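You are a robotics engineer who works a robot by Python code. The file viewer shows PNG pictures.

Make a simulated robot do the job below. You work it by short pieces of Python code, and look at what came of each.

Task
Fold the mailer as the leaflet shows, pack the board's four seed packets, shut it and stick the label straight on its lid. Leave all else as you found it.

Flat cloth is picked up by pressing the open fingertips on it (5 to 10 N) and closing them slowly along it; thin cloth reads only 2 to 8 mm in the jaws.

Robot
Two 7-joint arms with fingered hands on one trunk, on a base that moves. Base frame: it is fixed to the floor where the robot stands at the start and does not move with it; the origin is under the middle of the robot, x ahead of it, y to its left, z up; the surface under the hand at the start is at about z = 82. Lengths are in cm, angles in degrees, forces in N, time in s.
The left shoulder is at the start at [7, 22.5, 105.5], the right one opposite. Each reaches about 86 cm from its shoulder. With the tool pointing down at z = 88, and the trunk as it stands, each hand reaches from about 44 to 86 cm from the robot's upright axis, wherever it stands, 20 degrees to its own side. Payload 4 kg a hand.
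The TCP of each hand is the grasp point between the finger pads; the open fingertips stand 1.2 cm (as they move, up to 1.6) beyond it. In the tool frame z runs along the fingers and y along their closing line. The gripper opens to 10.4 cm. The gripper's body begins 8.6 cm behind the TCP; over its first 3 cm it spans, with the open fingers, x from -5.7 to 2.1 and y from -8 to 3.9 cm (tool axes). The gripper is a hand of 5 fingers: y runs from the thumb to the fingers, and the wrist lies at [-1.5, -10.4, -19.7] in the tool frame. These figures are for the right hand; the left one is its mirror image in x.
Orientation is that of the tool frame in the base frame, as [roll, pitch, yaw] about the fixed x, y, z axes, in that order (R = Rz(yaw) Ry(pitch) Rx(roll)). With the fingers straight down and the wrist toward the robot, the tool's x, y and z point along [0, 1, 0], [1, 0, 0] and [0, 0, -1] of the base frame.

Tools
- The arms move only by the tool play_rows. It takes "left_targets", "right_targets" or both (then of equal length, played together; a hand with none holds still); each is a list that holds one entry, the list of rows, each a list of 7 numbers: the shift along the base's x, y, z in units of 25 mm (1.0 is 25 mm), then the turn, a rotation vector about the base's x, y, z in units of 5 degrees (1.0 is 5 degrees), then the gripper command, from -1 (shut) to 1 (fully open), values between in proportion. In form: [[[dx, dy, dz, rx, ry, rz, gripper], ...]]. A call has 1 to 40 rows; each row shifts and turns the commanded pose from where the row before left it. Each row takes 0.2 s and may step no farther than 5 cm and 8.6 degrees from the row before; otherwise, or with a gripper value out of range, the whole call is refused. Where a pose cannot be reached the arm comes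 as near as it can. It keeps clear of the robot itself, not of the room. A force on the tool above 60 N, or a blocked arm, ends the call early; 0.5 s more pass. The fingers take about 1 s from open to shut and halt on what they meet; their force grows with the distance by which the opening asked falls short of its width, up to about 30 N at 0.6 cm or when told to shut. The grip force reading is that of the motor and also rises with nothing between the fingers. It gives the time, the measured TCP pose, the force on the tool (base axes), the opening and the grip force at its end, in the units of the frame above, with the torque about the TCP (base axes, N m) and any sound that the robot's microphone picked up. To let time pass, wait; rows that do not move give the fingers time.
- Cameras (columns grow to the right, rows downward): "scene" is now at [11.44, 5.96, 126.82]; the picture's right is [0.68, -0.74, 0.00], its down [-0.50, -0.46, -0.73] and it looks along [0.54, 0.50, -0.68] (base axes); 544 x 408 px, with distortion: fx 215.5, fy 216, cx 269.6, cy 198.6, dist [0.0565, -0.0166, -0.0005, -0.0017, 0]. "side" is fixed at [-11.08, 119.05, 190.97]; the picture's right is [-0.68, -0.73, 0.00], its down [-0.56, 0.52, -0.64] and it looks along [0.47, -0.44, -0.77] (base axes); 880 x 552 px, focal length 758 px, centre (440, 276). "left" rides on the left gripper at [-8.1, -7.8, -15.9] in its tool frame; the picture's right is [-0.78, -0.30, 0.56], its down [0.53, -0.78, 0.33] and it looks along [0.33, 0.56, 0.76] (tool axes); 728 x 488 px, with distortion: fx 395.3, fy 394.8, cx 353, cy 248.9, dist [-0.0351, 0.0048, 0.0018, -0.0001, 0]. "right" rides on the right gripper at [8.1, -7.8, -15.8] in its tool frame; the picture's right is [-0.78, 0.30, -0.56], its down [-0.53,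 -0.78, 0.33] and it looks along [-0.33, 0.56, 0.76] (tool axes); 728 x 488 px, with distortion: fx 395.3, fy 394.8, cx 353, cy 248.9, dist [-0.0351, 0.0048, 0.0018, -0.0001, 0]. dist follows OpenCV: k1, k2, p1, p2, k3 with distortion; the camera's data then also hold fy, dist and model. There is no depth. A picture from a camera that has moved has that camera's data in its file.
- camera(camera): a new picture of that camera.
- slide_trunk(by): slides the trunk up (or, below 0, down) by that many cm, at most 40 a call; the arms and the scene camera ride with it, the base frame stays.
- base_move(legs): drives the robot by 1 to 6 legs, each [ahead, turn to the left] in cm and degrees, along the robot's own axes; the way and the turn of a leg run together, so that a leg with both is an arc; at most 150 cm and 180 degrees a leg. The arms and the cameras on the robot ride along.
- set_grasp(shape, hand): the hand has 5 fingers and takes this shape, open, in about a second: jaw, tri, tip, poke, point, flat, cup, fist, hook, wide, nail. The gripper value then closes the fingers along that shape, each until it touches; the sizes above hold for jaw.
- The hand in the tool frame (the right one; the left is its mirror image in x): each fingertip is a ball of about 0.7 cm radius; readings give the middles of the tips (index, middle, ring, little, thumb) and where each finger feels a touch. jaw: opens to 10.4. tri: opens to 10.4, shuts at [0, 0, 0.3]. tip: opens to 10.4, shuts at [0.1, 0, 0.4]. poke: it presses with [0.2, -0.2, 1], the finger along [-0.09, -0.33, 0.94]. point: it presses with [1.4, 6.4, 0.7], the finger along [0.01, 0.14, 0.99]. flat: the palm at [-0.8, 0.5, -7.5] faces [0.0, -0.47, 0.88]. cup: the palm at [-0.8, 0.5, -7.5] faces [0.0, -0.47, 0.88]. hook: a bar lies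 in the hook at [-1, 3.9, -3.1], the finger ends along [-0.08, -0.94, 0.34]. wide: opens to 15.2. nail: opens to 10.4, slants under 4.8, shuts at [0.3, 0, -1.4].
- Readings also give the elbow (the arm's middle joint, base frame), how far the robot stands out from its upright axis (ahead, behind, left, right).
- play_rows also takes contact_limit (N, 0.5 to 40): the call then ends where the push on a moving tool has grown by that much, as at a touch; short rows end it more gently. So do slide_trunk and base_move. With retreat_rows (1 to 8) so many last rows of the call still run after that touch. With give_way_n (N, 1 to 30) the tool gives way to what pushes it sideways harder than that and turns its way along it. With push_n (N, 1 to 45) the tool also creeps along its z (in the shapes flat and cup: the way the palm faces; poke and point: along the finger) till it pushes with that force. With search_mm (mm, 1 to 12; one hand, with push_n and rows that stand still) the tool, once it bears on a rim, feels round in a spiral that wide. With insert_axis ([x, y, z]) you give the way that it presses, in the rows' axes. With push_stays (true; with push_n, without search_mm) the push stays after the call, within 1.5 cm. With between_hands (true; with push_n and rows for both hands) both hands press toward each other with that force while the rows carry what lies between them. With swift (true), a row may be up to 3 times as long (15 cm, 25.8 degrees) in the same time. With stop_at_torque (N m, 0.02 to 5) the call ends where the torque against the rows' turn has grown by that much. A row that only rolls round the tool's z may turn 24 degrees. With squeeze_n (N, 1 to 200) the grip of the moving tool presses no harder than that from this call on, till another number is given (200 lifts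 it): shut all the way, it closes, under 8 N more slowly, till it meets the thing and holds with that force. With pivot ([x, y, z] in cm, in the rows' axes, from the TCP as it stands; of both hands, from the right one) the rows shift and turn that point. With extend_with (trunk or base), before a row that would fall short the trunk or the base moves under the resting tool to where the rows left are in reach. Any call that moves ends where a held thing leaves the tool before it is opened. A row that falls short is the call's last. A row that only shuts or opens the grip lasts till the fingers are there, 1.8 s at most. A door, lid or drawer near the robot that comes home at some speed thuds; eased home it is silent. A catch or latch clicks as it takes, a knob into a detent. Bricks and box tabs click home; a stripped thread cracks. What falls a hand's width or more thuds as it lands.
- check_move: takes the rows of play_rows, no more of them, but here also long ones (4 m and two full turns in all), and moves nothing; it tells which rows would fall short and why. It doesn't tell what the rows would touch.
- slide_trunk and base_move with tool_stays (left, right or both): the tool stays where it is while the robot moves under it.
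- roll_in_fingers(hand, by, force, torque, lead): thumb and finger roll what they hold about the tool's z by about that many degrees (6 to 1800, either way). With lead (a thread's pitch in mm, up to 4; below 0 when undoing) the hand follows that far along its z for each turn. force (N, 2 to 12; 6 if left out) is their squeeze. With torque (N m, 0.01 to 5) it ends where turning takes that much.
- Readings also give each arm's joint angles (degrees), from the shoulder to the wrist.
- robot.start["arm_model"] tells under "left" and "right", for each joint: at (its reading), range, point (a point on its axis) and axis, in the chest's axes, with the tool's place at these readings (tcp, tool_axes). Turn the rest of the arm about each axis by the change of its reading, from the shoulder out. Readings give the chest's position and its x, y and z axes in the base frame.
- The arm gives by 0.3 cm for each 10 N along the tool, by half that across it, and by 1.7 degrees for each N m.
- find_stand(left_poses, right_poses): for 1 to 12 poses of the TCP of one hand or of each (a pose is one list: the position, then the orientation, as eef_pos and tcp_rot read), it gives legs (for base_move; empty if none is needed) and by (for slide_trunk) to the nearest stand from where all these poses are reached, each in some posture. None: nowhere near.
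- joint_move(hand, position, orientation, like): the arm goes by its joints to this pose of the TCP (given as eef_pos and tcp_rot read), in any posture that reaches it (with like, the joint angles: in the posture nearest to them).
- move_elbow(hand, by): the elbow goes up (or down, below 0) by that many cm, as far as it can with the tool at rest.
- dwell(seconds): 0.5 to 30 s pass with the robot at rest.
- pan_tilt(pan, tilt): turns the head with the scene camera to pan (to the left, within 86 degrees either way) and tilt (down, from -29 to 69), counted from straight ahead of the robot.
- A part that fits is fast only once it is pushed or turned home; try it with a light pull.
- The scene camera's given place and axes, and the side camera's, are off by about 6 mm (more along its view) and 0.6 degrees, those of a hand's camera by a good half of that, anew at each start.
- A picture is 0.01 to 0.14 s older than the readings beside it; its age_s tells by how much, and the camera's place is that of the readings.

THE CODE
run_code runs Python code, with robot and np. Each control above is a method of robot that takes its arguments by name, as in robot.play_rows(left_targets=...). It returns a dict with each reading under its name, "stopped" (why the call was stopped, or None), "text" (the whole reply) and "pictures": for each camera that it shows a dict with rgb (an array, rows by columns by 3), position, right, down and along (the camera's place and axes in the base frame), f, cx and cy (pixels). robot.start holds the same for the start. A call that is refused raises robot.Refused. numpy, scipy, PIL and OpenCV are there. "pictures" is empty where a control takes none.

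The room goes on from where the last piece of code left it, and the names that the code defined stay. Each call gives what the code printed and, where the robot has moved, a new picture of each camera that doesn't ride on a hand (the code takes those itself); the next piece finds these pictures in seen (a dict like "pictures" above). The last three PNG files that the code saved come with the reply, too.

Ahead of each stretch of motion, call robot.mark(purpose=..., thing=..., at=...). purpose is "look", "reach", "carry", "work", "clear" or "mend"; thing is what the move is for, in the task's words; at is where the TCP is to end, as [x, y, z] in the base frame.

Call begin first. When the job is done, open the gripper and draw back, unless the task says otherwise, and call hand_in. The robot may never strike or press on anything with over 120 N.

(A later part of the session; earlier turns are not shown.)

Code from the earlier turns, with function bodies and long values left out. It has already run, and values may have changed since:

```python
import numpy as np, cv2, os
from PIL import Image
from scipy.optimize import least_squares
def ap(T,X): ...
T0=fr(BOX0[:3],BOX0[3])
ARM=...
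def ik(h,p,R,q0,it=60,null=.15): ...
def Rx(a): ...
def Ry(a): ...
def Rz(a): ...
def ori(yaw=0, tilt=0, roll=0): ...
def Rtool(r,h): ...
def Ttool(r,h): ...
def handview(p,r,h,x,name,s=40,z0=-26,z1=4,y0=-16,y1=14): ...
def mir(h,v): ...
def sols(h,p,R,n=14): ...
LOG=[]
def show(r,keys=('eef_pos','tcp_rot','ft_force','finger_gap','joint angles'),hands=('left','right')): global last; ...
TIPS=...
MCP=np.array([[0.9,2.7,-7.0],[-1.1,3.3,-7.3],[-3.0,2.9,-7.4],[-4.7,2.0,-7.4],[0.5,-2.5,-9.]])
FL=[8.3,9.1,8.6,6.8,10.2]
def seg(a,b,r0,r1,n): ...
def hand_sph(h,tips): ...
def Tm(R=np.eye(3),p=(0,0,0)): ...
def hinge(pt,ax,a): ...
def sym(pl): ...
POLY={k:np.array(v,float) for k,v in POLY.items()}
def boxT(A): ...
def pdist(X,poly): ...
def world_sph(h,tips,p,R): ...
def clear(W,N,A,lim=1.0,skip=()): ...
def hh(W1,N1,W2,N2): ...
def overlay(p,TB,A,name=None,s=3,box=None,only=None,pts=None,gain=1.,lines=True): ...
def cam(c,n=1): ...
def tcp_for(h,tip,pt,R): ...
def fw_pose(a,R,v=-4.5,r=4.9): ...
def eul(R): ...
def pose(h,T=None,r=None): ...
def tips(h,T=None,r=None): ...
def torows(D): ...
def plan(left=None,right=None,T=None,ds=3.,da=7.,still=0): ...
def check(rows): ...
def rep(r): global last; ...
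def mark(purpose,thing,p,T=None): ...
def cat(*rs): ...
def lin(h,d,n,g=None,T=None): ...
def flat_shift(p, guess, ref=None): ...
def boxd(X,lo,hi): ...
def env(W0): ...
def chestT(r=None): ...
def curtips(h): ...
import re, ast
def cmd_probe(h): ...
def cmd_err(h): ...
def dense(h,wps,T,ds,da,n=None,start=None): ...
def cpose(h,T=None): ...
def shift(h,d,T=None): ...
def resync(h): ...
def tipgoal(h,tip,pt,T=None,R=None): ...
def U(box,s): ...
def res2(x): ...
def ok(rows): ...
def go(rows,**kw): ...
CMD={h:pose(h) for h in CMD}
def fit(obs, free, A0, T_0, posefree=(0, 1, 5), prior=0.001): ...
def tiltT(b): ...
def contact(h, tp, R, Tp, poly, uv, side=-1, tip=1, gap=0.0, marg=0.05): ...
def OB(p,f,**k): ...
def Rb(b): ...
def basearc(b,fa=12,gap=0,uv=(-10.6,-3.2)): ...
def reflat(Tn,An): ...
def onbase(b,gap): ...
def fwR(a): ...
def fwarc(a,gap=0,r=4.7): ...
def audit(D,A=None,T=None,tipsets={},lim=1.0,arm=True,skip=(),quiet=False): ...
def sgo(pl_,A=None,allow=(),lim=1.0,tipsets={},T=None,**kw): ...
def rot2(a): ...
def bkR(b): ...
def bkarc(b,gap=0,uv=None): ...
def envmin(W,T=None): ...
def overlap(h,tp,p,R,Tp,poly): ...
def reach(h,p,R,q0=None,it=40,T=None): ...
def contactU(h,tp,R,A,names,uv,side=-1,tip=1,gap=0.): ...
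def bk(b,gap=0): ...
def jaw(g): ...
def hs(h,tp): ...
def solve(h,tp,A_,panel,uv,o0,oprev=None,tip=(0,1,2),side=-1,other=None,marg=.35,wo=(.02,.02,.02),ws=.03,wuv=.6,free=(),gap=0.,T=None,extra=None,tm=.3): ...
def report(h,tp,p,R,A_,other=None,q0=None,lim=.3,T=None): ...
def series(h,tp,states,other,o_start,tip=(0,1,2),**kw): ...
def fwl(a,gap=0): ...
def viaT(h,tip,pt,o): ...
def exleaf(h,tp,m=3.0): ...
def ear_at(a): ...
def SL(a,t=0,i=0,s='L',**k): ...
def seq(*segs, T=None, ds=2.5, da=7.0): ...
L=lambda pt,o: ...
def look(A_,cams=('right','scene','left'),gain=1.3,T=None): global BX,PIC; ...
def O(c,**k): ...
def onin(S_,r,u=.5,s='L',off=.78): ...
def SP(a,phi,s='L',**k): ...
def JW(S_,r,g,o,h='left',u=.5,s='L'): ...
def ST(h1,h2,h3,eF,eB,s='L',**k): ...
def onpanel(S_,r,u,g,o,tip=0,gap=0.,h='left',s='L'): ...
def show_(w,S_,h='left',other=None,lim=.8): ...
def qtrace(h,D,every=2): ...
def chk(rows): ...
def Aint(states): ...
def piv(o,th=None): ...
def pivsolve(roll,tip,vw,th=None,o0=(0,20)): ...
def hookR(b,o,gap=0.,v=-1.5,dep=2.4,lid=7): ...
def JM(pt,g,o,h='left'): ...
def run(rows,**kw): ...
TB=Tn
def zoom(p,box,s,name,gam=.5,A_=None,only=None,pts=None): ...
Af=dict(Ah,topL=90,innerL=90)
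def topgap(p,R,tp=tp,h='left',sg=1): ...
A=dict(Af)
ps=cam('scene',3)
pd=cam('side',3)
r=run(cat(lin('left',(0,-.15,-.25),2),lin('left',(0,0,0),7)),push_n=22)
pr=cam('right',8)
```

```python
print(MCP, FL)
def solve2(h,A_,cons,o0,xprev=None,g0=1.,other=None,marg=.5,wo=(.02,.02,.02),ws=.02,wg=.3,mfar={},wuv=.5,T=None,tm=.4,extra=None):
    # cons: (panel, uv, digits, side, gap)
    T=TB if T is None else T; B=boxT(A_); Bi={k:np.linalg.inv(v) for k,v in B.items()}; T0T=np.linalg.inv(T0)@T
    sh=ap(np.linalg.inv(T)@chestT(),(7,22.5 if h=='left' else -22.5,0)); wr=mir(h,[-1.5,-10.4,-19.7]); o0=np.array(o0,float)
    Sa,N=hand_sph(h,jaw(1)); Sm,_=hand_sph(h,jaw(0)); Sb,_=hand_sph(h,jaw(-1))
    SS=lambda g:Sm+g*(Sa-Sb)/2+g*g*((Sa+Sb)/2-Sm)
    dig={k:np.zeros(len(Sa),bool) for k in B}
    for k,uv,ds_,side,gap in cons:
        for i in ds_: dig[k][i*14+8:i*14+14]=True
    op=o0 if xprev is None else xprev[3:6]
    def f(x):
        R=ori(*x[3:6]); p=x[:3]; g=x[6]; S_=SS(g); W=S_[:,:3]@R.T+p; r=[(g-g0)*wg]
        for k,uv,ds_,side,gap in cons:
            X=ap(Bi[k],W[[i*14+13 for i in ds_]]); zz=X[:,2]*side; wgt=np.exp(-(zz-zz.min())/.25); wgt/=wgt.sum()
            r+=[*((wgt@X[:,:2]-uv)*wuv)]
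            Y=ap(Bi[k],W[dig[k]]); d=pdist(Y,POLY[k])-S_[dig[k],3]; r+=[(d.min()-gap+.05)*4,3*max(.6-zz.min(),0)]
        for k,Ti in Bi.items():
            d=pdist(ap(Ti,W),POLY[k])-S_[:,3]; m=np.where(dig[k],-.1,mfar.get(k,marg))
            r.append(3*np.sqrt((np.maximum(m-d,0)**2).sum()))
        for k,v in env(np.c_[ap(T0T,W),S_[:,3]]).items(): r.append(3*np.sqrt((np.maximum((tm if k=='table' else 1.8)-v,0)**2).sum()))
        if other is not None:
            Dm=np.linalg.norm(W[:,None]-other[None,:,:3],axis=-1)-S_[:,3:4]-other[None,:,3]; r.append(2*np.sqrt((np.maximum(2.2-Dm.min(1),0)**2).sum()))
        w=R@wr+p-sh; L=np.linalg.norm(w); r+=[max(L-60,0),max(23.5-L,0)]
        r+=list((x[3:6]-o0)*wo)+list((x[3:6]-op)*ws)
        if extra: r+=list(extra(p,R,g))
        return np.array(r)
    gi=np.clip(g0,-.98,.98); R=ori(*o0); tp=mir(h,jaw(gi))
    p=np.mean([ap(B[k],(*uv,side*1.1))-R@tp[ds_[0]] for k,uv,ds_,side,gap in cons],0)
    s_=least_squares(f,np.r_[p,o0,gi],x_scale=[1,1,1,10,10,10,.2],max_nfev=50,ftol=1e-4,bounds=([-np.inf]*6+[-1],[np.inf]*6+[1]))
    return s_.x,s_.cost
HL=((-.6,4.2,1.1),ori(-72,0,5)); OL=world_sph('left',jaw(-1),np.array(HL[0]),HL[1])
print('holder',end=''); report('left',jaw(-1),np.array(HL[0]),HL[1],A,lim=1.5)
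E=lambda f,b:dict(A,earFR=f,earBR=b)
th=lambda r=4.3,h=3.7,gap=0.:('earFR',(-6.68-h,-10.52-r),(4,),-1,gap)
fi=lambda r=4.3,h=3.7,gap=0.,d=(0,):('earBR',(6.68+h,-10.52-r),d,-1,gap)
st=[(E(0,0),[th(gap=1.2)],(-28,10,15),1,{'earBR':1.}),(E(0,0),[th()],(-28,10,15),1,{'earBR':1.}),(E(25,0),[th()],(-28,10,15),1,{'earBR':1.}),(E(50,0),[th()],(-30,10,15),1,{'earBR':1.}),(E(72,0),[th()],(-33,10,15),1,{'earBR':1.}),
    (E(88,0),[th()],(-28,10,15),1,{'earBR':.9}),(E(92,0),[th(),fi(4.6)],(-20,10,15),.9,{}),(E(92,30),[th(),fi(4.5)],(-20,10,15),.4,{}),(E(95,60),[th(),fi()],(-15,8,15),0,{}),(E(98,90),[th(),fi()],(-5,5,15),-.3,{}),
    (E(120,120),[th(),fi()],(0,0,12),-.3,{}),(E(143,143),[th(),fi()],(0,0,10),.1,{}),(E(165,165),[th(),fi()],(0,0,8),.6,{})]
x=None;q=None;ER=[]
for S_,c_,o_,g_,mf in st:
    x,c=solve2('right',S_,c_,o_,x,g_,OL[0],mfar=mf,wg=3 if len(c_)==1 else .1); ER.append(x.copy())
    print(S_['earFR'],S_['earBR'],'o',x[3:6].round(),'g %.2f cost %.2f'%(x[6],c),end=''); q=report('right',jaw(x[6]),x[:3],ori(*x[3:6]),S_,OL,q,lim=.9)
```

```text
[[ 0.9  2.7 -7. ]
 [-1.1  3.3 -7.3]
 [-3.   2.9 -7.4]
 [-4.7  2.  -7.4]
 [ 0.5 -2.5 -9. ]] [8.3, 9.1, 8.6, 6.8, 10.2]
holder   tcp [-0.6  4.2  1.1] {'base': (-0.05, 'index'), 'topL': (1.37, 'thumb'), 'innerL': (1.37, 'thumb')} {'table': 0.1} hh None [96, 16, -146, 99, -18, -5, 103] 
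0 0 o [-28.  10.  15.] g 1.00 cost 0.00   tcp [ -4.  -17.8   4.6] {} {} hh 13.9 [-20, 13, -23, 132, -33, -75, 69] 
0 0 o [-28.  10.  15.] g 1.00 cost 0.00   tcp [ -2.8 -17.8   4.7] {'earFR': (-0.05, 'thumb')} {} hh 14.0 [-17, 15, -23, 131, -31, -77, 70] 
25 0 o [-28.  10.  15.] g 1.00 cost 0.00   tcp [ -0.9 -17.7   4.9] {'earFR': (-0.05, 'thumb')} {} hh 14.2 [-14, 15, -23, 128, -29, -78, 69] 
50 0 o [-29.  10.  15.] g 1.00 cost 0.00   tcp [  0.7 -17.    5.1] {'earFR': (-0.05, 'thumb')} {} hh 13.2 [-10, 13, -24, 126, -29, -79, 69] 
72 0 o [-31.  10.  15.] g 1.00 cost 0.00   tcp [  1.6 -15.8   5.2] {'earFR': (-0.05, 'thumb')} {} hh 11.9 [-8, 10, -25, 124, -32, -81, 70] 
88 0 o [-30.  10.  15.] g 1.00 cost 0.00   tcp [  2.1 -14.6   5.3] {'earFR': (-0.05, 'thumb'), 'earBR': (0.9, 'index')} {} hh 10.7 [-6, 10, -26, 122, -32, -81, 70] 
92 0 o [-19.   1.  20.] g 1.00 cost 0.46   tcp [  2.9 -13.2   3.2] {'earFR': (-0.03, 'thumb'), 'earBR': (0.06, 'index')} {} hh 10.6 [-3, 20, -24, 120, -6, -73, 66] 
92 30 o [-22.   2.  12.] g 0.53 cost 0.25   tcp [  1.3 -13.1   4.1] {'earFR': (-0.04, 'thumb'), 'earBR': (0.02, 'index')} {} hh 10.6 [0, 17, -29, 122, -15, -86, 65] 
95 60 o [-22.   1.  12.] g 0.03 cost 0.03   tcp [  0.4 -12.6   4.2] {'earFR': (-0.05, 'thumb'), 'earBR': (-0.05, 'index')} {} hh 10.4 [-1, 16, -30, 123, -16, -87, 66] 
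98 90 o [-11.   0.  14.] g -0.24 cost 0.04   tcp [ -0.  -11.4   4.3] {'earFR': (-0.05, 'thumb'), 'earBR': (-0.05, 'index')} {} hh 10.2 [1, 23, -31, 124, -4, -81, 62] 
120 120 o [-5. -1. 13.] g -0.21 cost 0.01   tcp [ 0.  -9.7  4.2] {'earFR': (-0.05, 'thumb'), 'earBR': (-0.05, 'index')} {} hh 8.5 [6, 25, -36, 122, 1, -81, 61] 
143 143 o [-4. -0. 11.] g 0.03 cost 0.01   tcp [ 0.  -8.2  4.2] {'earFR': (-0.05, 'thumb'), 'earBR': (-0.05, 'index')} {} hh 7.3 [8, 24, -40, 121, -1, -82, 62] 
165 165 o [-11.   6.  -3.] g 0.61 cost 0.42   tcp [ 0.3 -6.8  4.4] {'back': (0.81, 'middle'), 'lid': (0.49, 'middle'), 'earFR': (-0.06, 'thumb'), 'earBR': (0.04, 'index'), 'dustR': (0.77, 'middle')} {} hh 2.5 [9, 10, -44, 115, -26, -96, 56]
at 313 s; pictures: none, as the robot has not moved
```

```python
print(ARM['right']['rng'].tolist())
m1={'earBR':1.1}; m2={'lid':.25,'dustR':.3}
st=[(E(0,0),[th(gap=1.3)],(-28,8,20),1,m1),(E(0,0),[th()],(-28,8,20),1,m1),(E(25,0),[th()],(-29,8,20),1,m1),(E(50,0),[th()],(-31,8,20),1,m1),(E(72,0),[th()],(-32,8,20),1,m1),
    (E(86,0),[th()],(-29,6,20),1,{'earBR':.9}),(E(100,0),[th(4.6)],(-22,5,20),1,{'earBR':.45}),(E(100,25),[th(),fi(4.6)],(-22,4,19),.5,{}),(E(100,58),[th(),fi()],(-18,3,18),0,{}),(E(102,90),[th(),fi()],(-9,2,17),-.3,{}),
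    (E(122,122),[th(),fi()],(-4,2,15),-.3,{}),(E(143,143),[th(),fi()],(-5,3,11),.1,m2),(E(163,163),[th(),fi()],(-8,4,6),.6,m2)]
x=None;q=None;ER=[]
for S_,c_,o_,g_,mf in st:
    x,c=solve2('right',S_,c_,o_,x,g_,OL[0],mfar=mf,wg=3 if len(c_)==1 else .1,wo=(.04,.06,.06)); ER.append(x.copy())
    tp=jaw(x[6])@ori(*x[3:6]).T+x[:3]
    print(S_['earFR'],S_['earBR'],'o',x[3:6].round(),'g %.2f cost %.2f'%(x[6],c),'th',tp[4].round(1),'ix',tp[0].round(1),'mi',tp[1].round(1),end=''); q=report('right',jaw(x[6]),x[:3],ori(*x[3:6]),S_,OL,q,lim=1.2)
XW=lambda x:(x[:3],ori(*x[3:6]),float(min(1,x[6]+.002)))
x0=ER[0]
pl=seq(dict(right=[((-.4,-4.6,3.0),ori(70,0,-5),-1)],left=[((-.8,10.3,8.9),ori(-90,0,2))],n=2),
       dict(right=[((-1,-7,9),ori(58,12,0),-1),((-2.5,-11,11),ori(28,24,8),-.4),((-3.6,-15.5,10.5),ori(-5,20,16),.6),(x0[:3]+(0,0,4.5),ori(-25,10,20),1),XW(x0)],
            left=[((-.7,7.5,9.0),ori(-84,0,4)),((-.6,4.6,7.5),ori(-76,0,5)),((-.6,4.2,1.8),HL[1])]))
print(audit(pl[1],A,tipsets={'right':jaw,'left':jaw}),chk(pl[0])); print(qtrace('right',pl[1]['right'])); print(qtrace('left',pl[1]['left'],3))
```

```text
[[-66.0, 170.0], [-23.0, 147.0], [-147.0, 147.0], [2.0, 144.0], [-164.0, 164.0], [-115.0, 115.0], [-172.0, 172.0]]
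0 0 o [-28.   8.  20.] g 1.00 cost 0.00 th [ -9.1 -14.8   3.4] ix [  1.2 -20.3   5. ] mi [  0.6 -21.7   4.4]   tcp [ -4.1 -17.9   4.3] {} {} hh 15.6 [-23, 15, -20, 132, -27, -70, 71] 
0 0 o [-28.   8.  20.] g 1.00 cost 0.00 th [ -7.8 -14.8   3.5] ix [  2.5 -20.3   5.2] mi [  1.9 -21.7   4.5]   tcp [ -2.8 -17.9   4.5] {'earFR': (-0.05, 'thumb')} {} hh 15.5 [-19, 17, -21, 131, -26, -72, 73] 
25 0 o [-29.   8.  20.] g 1.00 cost 0.00 th [ -5.9 -14.7   3.7] ix [  4.3 -20.3   5.4] mi [  3.6 -21.7   4.7]   tcp [ -1.  -17.9   4.7] {'earFR': (-0.05, 'thumb')} {} hh 14.8 [-15, 17, -21, 129, -24, -74, 73] 
50 0 o [-31.   8.  20.] g 1.00 cost 0.00 th [ -4.3 -13.9   3.9] ix [  5.8 -19.7   5.5] mi [  5.1 -21.2   4.9]   tcp [  0.6 -17.1   4.9] {'earFR': (-0.05, 'thumb')} {} hh 13.5 [-12, 15, -22, 127, -25, -76, 74] 
72 0 o [-32.   8.  20.] g 1.00 cost 0.00 th [ -3.2 -12.6   4. ] ix [  6.7 -18.7   5.7] mi [  6. -20.   5.]   tcp [  1.6 -15.9   5. ] {'earFR': (-0.05, 'thumb')} {} hh 12.0 [-9, 13, -24, 125, -27, -78, 74] 
86 0 o [-31.   8.  20.] g 1.00 cost 0.01 th [ -2.8 -11.6   4.2] ix [  7.1 -17.6   5.9] mi [  6.4 -19.    5.2]   tcp [  2.  -14.9   5.2] {'earFR': (-0.05, 'thumb'), 'earBR': (0.9, 'index')} {} hh 10.9 [-8, 12, -25, 124, -27, -78, 74] 
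100 0 o [-23.   4.  22.] g 1.00 cost 0.05 th [ -2.1 -10.4   3.9] ix [  8.8 -14.8   4.9] mi [  8.3 -16.3   4.1]   tcp [  3.3 -13.    4.5] {'earFR': (-0.04, 'thumb'), 'earBR': (0.44, 'middle'), 'dustR': (0.49, 'index')} {} hh 9.7 [-4, 18, -25, 121, -14, -74, 71] 
100 25 o [-22.   4.  19.] g 0.78 cost 0.38 th [ -3.7 -10.7   3.1] ix [  6.3 -14.4   3.9] mi [  5.8 -15.9   3.2]   tcp [  1.2 -12.9   3.6] {'earFR': (-0.05, 'thumb'), 'earBR': (0.03, 'index')} {} hh 10.4 [-5, 18, -28, 123, -16, -77, 71] 
100 58 o [-24.   2.  18.] g 0.11 cost 0.06 th [ -2.8 -10.8   3.8] ix [  4.  -13.3   4.1] mi [  3.3 -14.8   3.6]   tcp [  0.5 -12.4   4.2] {'earFR': (-0.04, 'thumb'), 'earBR': (-0.05, 'index')} {} hh 10.1 [-4, 17, -29, 124, -17, -81, 71] 
102 90 o [-13.   1.  17.] g -0.23 cost 0.04 th [ -2.7 -10.6   3.9] ix [  2.7 -11.2   4.1] mi [  2.4 -12.8   3.6]   tcp [ -0.  -11.3   4.2] {'earFR': (-0.05, 'thumb'), 'earBR': (-0.05, 'index')} {} hh 9.9 [-1, 23, -31, 124, -7, -78, 66] 
122 122 o [-4.  1. 15.] g -0.19 cost 0.02 th [-2.8 -9.2  3.9] ix [ 2.9 -9.1  4.1] mi [  2.8 -10.7   3.6]   tcp [ 0.1 -9.5  4.2] {'earFR': (-0.05, 'thumb'), 'earBR': (-0.05, 'index')} {} hh 8.4 [4, 26, -35, 123, 0, -77, 62] 
143 143 o [-4.  2. 11.] g 0.02 cost 0.01 th [-3.3 -7.9  3.9] ix [ 3.5 -7.9  4.1] mi [ 3.4 -9.5  3.7]   tcp [ 0.1 -8.3  4.2] {'lid': (1.08, 'middle'), 'earFR': (-0.05, 'thumb'), 'earBR': (-0.05, 'index'), 'dustR': (0.95, 'middle')} {} hh 7.3 [7, 24, -40, 121, -4, -81, 62] 
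163 163 o [-10.   5.   3.] g 0.57 cost 0.35 th [-4.4 -6.1  3.8] ix [ 5.  -7.3  4.7] mi [ 4.8 -8.9  4.5]   tcp [ 0.3 -7.   4.5] {'front': (1.18, 'thumb'), 'back': (0.81, 'middle'), 'lid': (0.52, 'middle'), 'earFR': (-0.06, 'thumb'), 'earBR': (0.03, 'index'), 'dustR': (0.59, 'middle')} {} hh 4.5 [7, 13, -42, 118, -21, -91, 60] 
rows 19 {'left earFL': (0.23, 'index', 0), 'left earBL': (0.53, 'ring', 0), 'left sideL': (-0.06, 'thumb', 0), 'left topL': (-0.65, 'middle', 0), 'left innerL': (-0.67, 'index', 0), 'right table': (-0.76, 'index', 0), 'right base': (-0.79, 'thumb', 0), 'left table': (0.81, 'index', 19), 'left base': (0.65, 'index', 19)}
([], {'left earFL': (0.23, 'index', 0), 'left earBL': (0.53, 'ring', 0), 'left sideL': (-0.06, 'thumb', 0), 'left topL': (-0.65, 'middle', 0), 'left innerL': (-0.67, 'index', 0), 'right table': (-0.76, 'index', 0), 'right base': (-0.79, 'thumb', 0), 'left table': (0.81, 'index', 19), 'left base': (0.65, 'index', 19)}) every row is in reach
Traceback (most recent call last):
  File "code135", line 16, in <module>
    print(audit(pl[1],A,tipsets={'right':jaw,'left':jaw}),chk(pl[0])); print(qtrace('right',pl[1]['right'])); print(qtrace('left',pl[1]['left'],3))
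                                                                             ~~~~~~^^^^^^^^^^^^^^^^^^^^^^^^
  File "code98", line 3, in qtrace
    for i,(p,R) in enumerate(zip(D[h][0],D[h][1])):
                                 ~^^^
TypeError: tuple indices must be integers or slices, not str
at 313 s; pictures: scene, side
```

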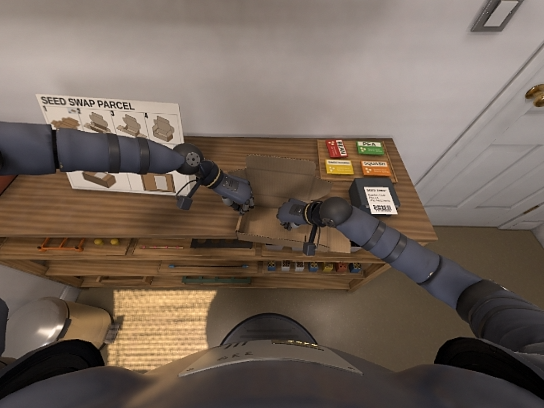

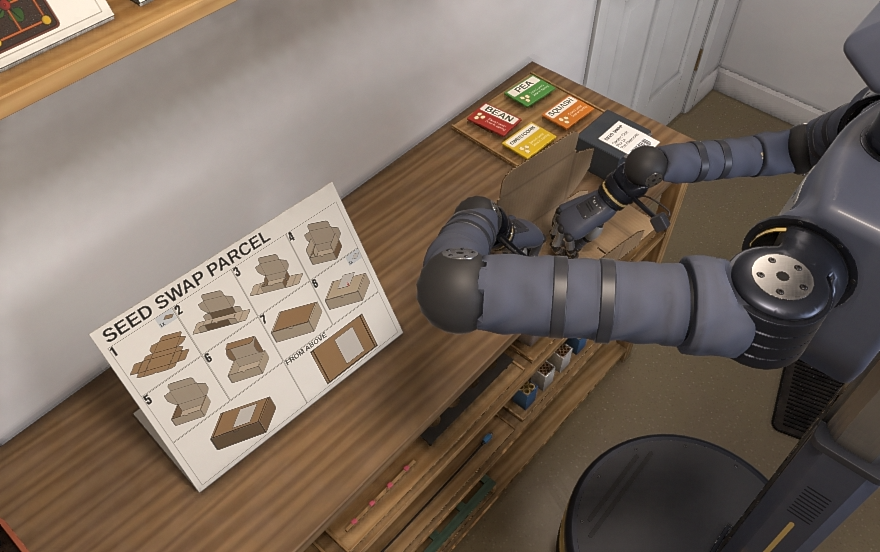

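```python
print(qtrace('right',pl[1])); print(qtrace('left',pl[1],3))
mark('reach','mailer right ears',x0[:3])
r=sgo(pl,A,tipsets={'right':jaw,'left':jaw})
mark('work','mailer floor (hold down)',HL[0])
r=run(cat(lin('left',(0,0,-.5),2),lin('left',(0,0,0),4)),push_n=18,push_stays=True)
print(tips('left',TB).round(2)); print(tips('right',TB).round(2))
look(A,cams=('right','scene','left'))
```

```text
[[23, -53, 38, -55, -9], [27, -53, 42, -61, -8], [20, -45, 42, -54, 2], [10, -38, 31, -50, 15], [-2, -31, 16, -48, 28], [-13, -24, 2, -49, 38], [-19, -21, -10, -55, 45], [-23, -20, -21, -61, 52], [-23, -18, -24, -68, 58], [-23, -17, -26, -71, 64]]
[[87, -120, -58, 34, 114], [89, -117, -63, 34, 123], [90, -118, -73, 29, 137], [89, -120, -87, 25, 154], [80, -111, -101, 29, 166], [69, -100, -108, 35, 165], [59, -91, -113, 40, 163]]
rows 19 {'left earFL': (0.23, 'index', 0), 'left earBL': (0.53, 'ring', 0), 'left sideL': (-0.06, 'thumb', 0), 'left topL': (-0.65, 'middle', 0), 'left innerL': (-0.67, 'index', 0), 'right table': (-0.76, 'index', 0), 'right base': (-0.79, 'thumb', 0), 'left table': (0.81, 'index', 19), 'left base': (0.65, 'index', 19)}
t 318.3 stopped: None
  left tcp [-0.6   4.22  1.74] F [ 0.5 -0.9  1.4] gap 0.0 gripF 29.8 q [98, 14, -147, 100, -24, -6, 111]
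  right tcp [ -4.11 -17.98   4.36] F [-0.1 -0.2  0.4] gap 9.48 gripF 0.1 q [-24, 13, -18, 133, -26, -68, 69]
  >> left joints allow a turn about the tool's z of: [300.0, -170.0] | right joints allow a turn about the tool's z of: [30.0, -90.0]
t 320.5 stopped: None
  left tcp [-0.42  3.96  1.31] F [-1.9 -0.2 18.3] gap 0.0 gripF 30.6 q [96, 14, -146, 99, -24, -6, 111]
  right tcp [ -4.27 -17.96   4.32] F [0.5 0.  0.1] gap 9.48 gripF 0.1 q [-24, 13, -18, 133, -26, -68, 69]
  >> left_mean force: [-1.38, -0.58, 19.15] | left_still pressing with: 18 | right_mean force: [-0.11, -0.23, 0.24] | left joints allow a turn about the tool's z of: [300.0, 0.0]
[[-1.02  3.7   0.97]
 [ 0.76  3.96  1.01]
 [ 2.33  4.53  1.59]
 [ 3.8   4.6   2.8 ]
 [-0.23  3.92  1.33]]
[[  1.16 -20.26   4.94]
 [  0.43 -21.75   4.32]
 [ -0.3  -23.15   4.04]
 [ -1.95 -24.75   5.13]
 [ -9.34 -14.94   3.55]]
{'right': ((0, 0, 445, 437), 2.517), 'scene': ((211, 139, 365, 268), 6), 'left': ((0, 0, 545, 488), 2.254)}
at 326 s; pictures: scene, side, a.png, b.png, c.png
```

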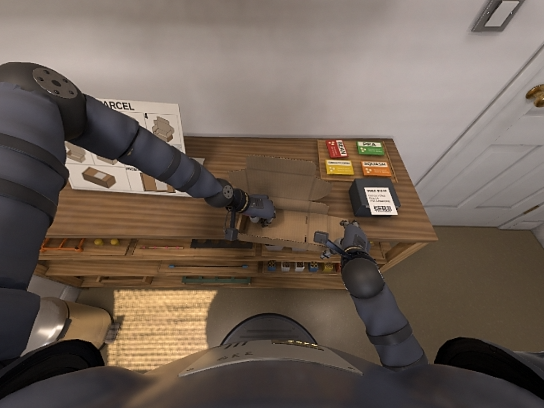

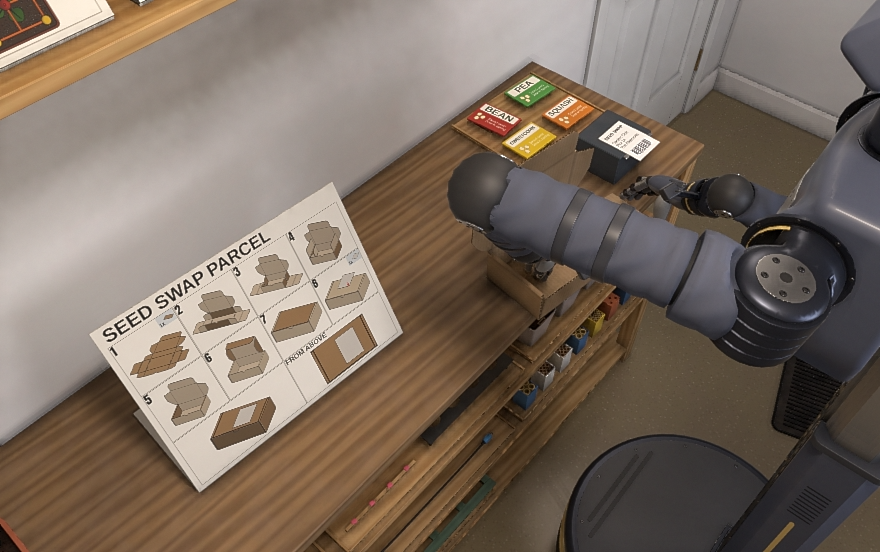

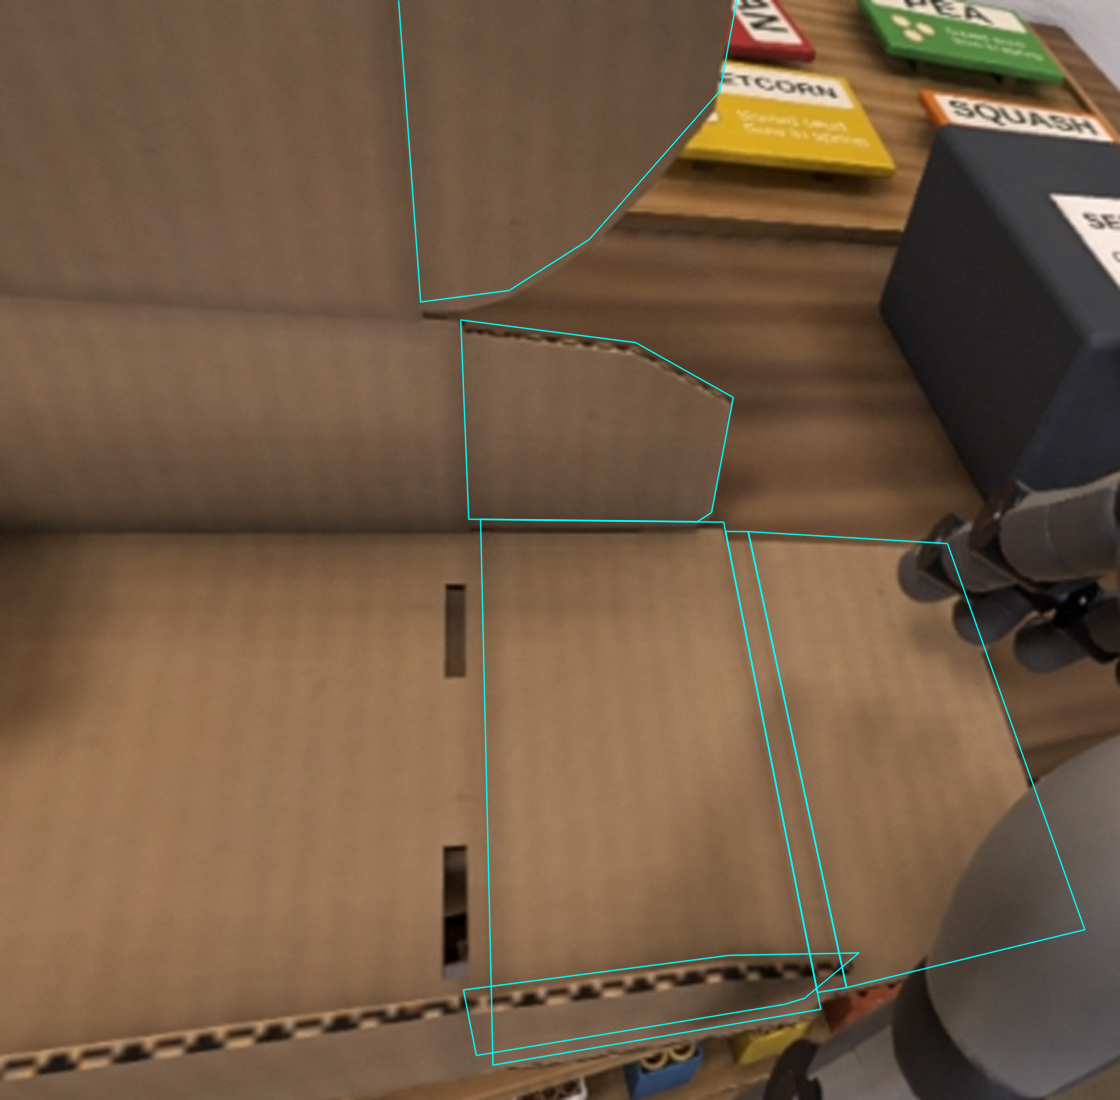

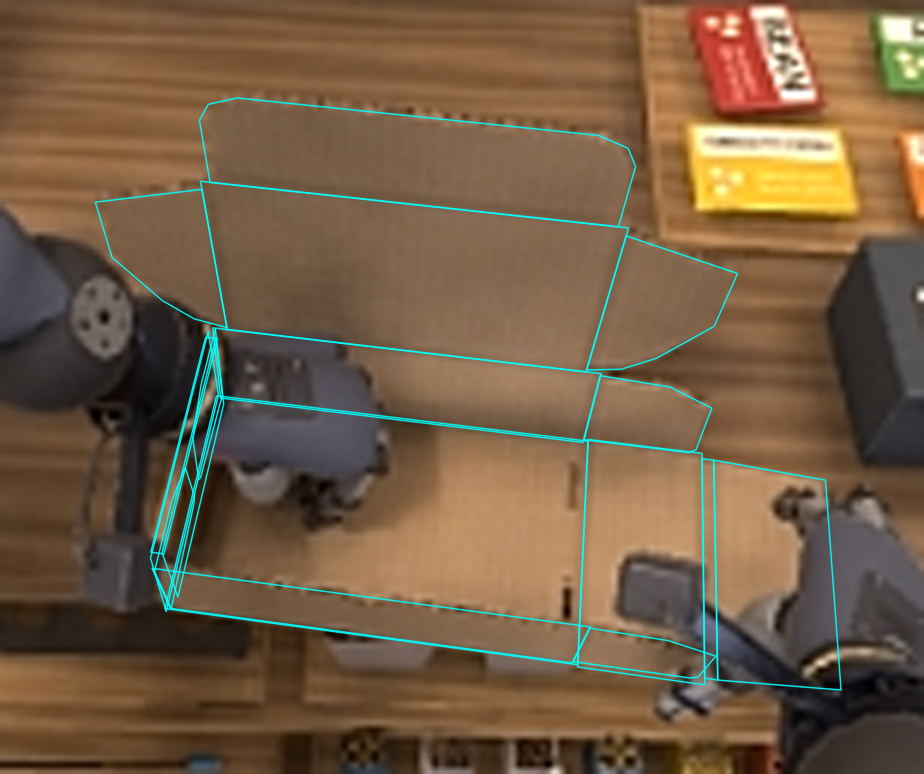

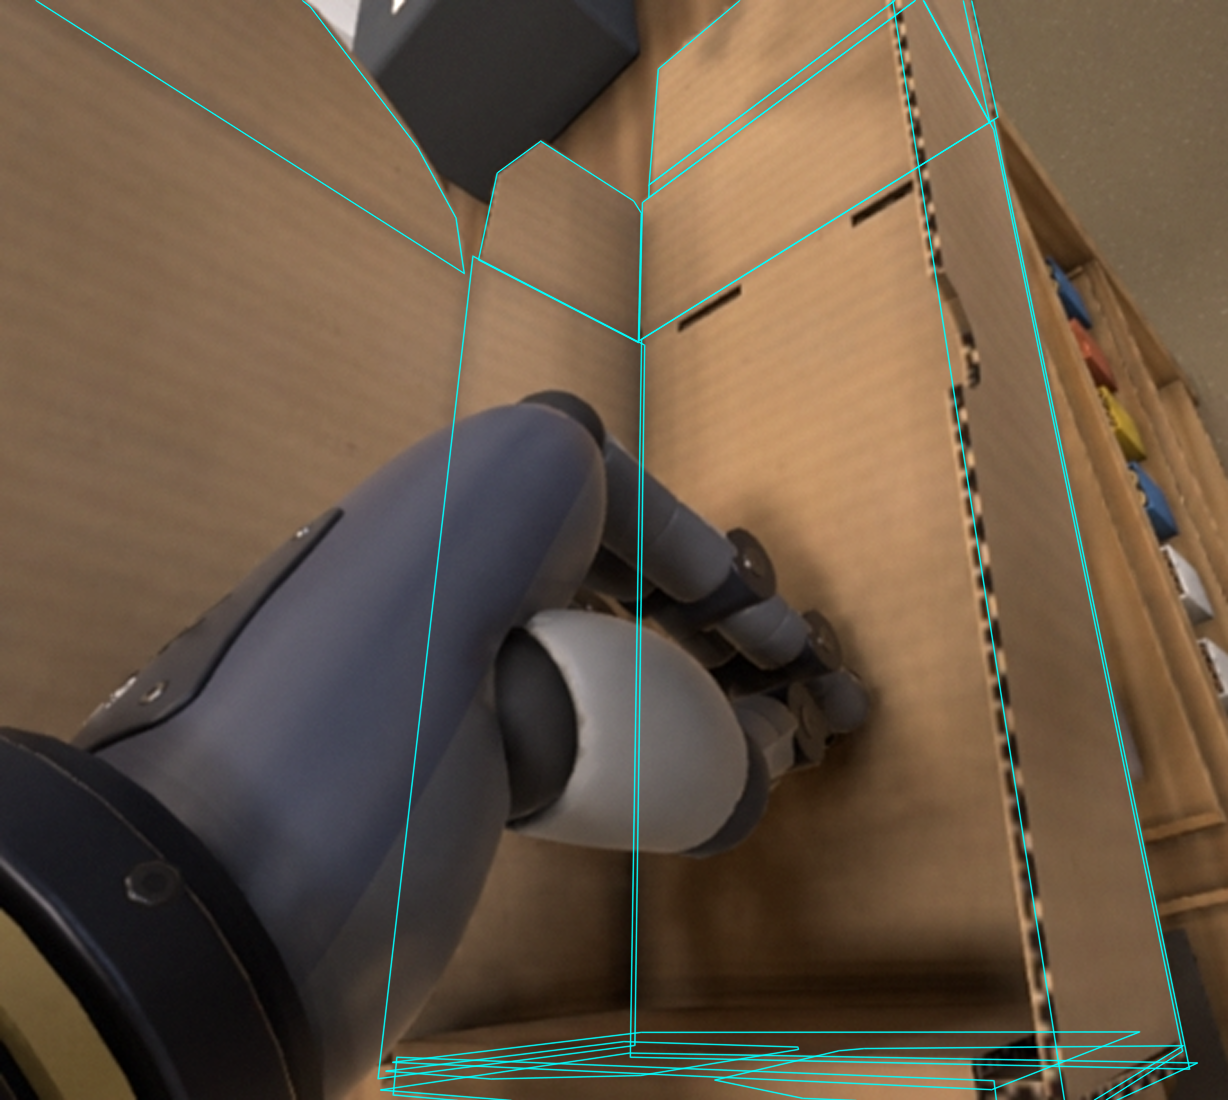

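```python
def tips_at(h,g):
    t=robot.check_move(**{h+'_targets':[[[0,0,0,0,0,0,g]]]})['text']
    m=re.search(h+r' fingertips at the last pose[^\[]*(\[\[.*?\]\])',t); Y=np.array(ast.literal_eval(m.group(1))); return (Y-CMD[h][0])@CMD[h][1]
for g in(1,.5,0,-.3): print(g,(tips_at('right',g)-jaw(g)).round(2)[[0,1,4]].tolist())
def TI(thp,g,o): R=ori(*o); return (tcp_for('right',jaw(g)[4],thp,R),R,g)
w1=[TI((-7.8,-14.8,3.5),1,(-28,8,20)),TI((-5.9,-14.7,3.6),1,(-29,8,20)),TI((-4.3,-13.9,3.7),1,(-31,8,20)),TI((-3.2,-12.7,3.8),1,(-32,8,20)),TI((-2.4,-11.9,3.8),1,(-31,7,20)),TI((-1.9,-11.1,3.7),1,(-26,5,21)),TI((-1.9,-10.6,3.6),1,(-23,4,21))]
for w,f in zip(w1,(0,25,50,72,84,95,100)): show_(w,E(f,0),'right',OL,1.3)
pl=plan(right=w1,ds=1.3,da=4,still=1); print(len(pl[0]['right_targets'][0]))
mark('work','mailer right ears',w1[-1][0])
r=go(pl[0],contact_limit=8); print(tips('right',TB).round(2))
look(E(100,0),cams=('right','scene','left'))
```

```text
1 [[-0.05, 0.11, 0.17], [-0.1, -0.0, 0.18], [-0.13, 0.02, -0.03]]
0.5 [[-0.05, 1.39, 0.15], [-0.1, 1.3, 0.18], [-0.13, -1.27, -0.05]]
0 [[-0.05, 2.66, 0.12], [-0.1, 2.6, 0.18], [-0.13, -2.56, -0.08]]
-0.3 [[-0.05, 3.43, 0.11], [-0.1, 3.38, 0.18], [-0.13, -3.33, -0.09]]
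ix [  2.5 -20.2   5.1] mid [  1.9 -21.7   4.5] th [ -7.8 -14.8   3.5]   tcp [ -2.8 -17.9   4.5] {'earFR': (-0.06, 'thumb')} {} hh 15.5 [-20, 16, -20, 131, -26, -72, 72] 
ix [  4.3 -20.3   5.2] mid [  3.6 -21.7   4.6] th [ -5.9 -14.7   3.6]   tcp [ -0.9 -17.9   4.6] {'earFR': (-0.09, 'thumb')} {} hh 14.7 [-16, 15, -20, 129, -25, -73, 71] 
ix [  5.7 -19.9   5.3] mid [  5.  -21.3   4.7] th [ -4.3 -13.9   3.7]   tcp [  0.5 -17.2   4.7] {'earFR': (0.01, 'thumb')} {} hh 13.5 [-13, 13, -20, 127, -26, -75, 72] 
ix [  6.7 -18.8   5.4] mid [  6.  -20.2   4.8] th [ -3.2 -12.7   3.8]   tcp [  1.6 -16.1   4.8] {'earFR': (0.08, 'thumb')} {} hh 12.1 [-11, 11, -22, 125, -28, -76, 72] 
ix [  7.7 -17.8   5.3] mid [  7.  -19.2   4.6] th [ -2.4 -11.9   3.8]   tcp [  2.5 -15.2   4.7] {'earFR': (0.09, 'thumb'), 'earBR': (0.71, 'index')} {} hh 11.2 [-8, 11, -22, 123, -26, -77, 71] 
ix [  8.7 -16.    4.8] mid [  8.1 -17.5   4.1] th [ -1.9 -11.1   3.7]   tcp [  3.3 -13.9   4.4] {'earFR': (0.23, 'thumb'), 'earBR': (0.53, 'middle'), 'dustR': (1.25, 'index')} {} hh 10.4 [-6, 14, -22, 122, -18, -75, 69] 
ix [  9.  -14.9   4.5] mid [  8.5 -16.4   3.8] th [ -1.9 -10.6   3.6]   tcp [  3.5 -13.1   4.2] {'earFR': (0.17, 'thumb'), 'earBR': (0.66, 'middle'), 'dustR': (0.51, 'index')} {} hh 9.9 [-4, 15, -23, 121, -14, -74, 67] 
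10
t 335.2 stopped: None
  left tcp [-0.42  3.96  1.31] F [-2.5 -0.2 16.8] gap 0.0 gripF 29.9 q [96, 14, -146, 99, -24, -6, 111]
  right tcp [  3.38 -13.22   3.91] F [-0.5 -0.9  1.6] gap 9.27 gripF 0.0 q [-5, 15, -22, 121, -14, -73, 66]
  >> left_still pressing with: 18 | right_touch: [-, -, -, -, [0.42, -6.18, 0.96]] | right joints allow a turn about the tool's z of: [40.0, -80.0]
[[  8.99 -15.04   4.35]
 [  8.46 -16.46   3.55]
 [  7.87 -17.93   3.25]
 [  6.54 -19.64   4.37]
 [ -1.53 -10.8    3.42]]
{'right': ((0, 0, 567, 488), 2.254), 'scene': ((211, 139, 365, 268), 6), 'left': ((0, 0, 546, 488), 2.254)}
at 341 s; pictures: scene, side, a.png, b.png, c.png
```

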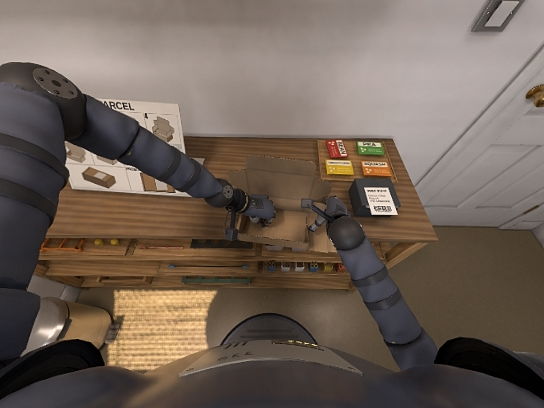

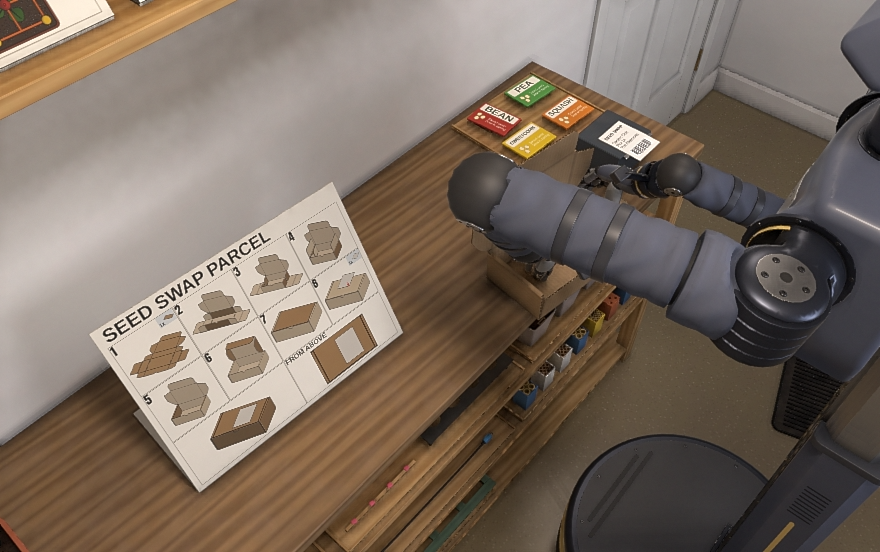

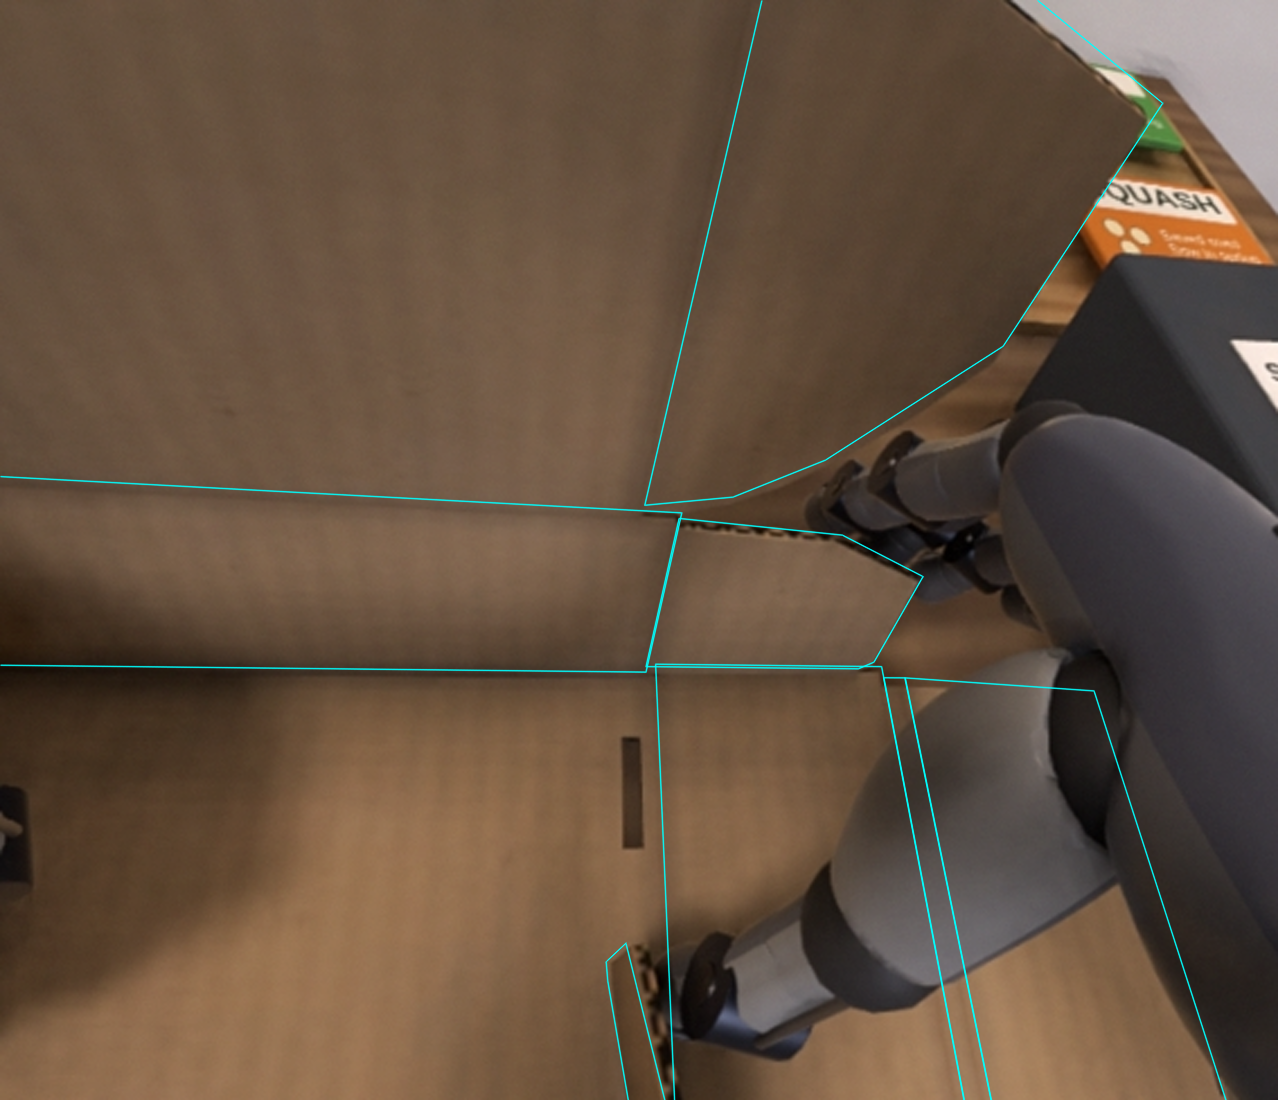

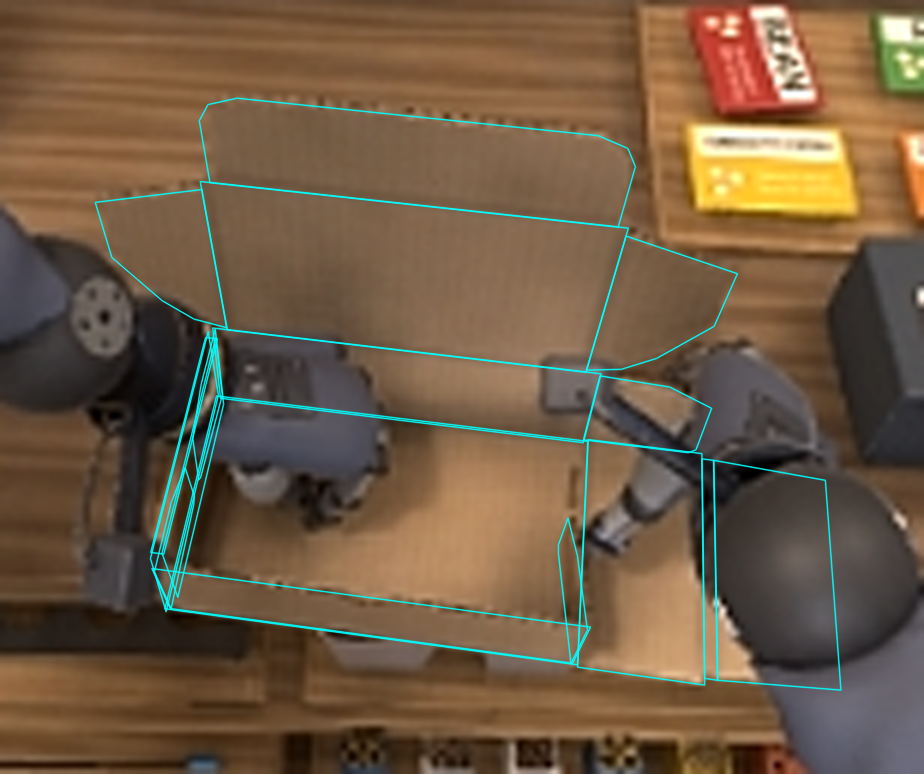

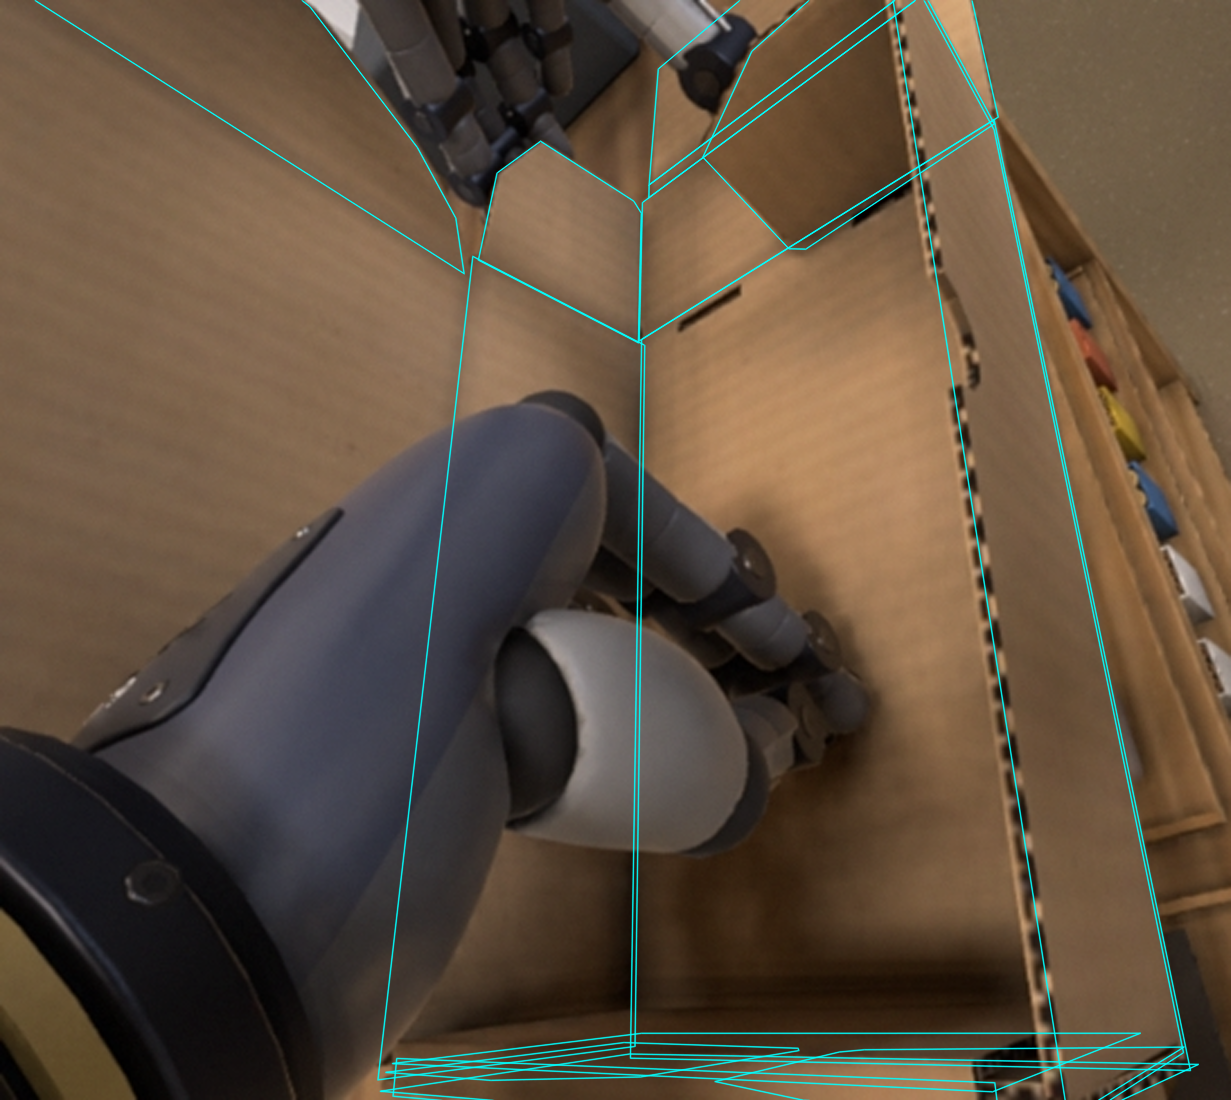

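```python
w2=[TI((-2.2,-10.8,3.5),.55,(-23,3,19)),TI((-2.6,-10.8,3.5),.1,(-22,2,18)),TI((-2.7,-10.6,3.6),-.23,(-12,1,17)),TI((-2.8,-9.1,3.6),-.2,(-4,1,15)),TI((-3.3,-7.8,3.7),.02,(-4,2,11))]
for w,f in zip(w2,((97,25),(100,58),(102,90),(122,122),(143,143))): show_(w,E(*f),'right',OL,1.0)
pl=seq(dict(right=[w2[0]],n=3),dict(right=[w2[1]],n=3),dict(right=[w2[2]],n=4),dict(right=[w2[3]],n=3),dict(right=[w2[4]],n=3),dict(right=[w2[4]],n=1))
mark('work','mailer right ears',w2[-1][0])
r=go(pl[0],contact_limit=9); print(tips('right',TB).round(2))
look(E(143,143),cams=('right','scene','left'))
```

```text
ix [  6.7 -14.1   4.1] mid [  6.1 -15.6   3.4] th [ -2.2 -10.8   3.5]   tcp [  2.1 -12.8   3.9] {'earFR': (0.07, 'thumb'), 'earBR': (0.38, 'index'), 'dustR': (0.97, 'index')} {} hh 10.1 [-4, 16, -26, 122, -15, -77, 69] 
ix [  4.2 -13.    3.8] mid [  3.7 -14.5   3.3] th [ -2.6 -10.8   3.5]   tcp [  0.7 -12.3   3.9] {'earFR': (0.05, 'thumb'), 'earBR': (-0.17, 'index')} {} hh 10.2 [-5, 16, -27, 123, -15, -79, 68] 
ix [  2.7 -11.2   3.8] mid [  2.5 -12.8   3.2] th [ -2.7 -10.6   3.6]   tcp [ -0.  -11.3   3.9] {'earFR': (0.01, 'thumb'), 'earBR': (-0.13, 'index')} {} hh 10.0 [-3, 22, -29, 124, -6, -77, 63] 
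ix [ 2.8 -8.9  3.8] mid [  2.8 -10.5   3.3] th [-2.8 -9.1  3.6]   tcp [ 0.  -9.4  3.9] {'earFR': (-0.16, 'thumb'), 'earBR': (-0.17, 'index')} {} hh 8.3 [1, 23, -32, 123, -1, -76, 58] 
ix [ 3.4 -7.7  3.9] mid [ 3.4 -9.4  3.6] th [-3.3 -7.8  3.7]   tcp [ 0.1 -8.1  4.1] {'earFR': (-0.17, 'thumb'), 'earBR': (-0.13, 'index'), 'dustR': (0.99, 'middle')} {} hh 7.2 [3, 19, -35, 121, -7, -81, 56] 
t 346.4 stopped: None
  left tcp [-0.39  3.95  1.3 ] F [-1.8 -0.8 17.5] gap 0.0 gripF 29.7 q [96, 14, -146, 99, -24, -6, 111]
  right tcp [ 0.11 -8.02  3.89] F [ 1.2 -0.4  0.7] gap 3.42 gripF 11.7 q [1, 17, -32, 121, -7, -79, 52]
  >> left_still pressing with: 18 | right_touch: [[1.22, 3.48, -1.37], -, -, -, [0.46, -2.44, -1.41]] | right joints allow a turn about the tool's z of: [50.0, -260.0]
[[  1.71  -7.55   3.87]
 [  2.44  -9.19   3.52]
 [  3.33 -10.88   3.37]
 [  3.43 -12.67   4.28]
 [ -0.03  -7.91   4.38]]
{'right': ((0, 0, 715, 488), 1.818), 'scene': ((211, 139, 365, 268), 6), 'left': ((0, 0, 546, 488), 2.254)}
at 348 s; pictures: scene, side, a.png, b.png, c.png
```

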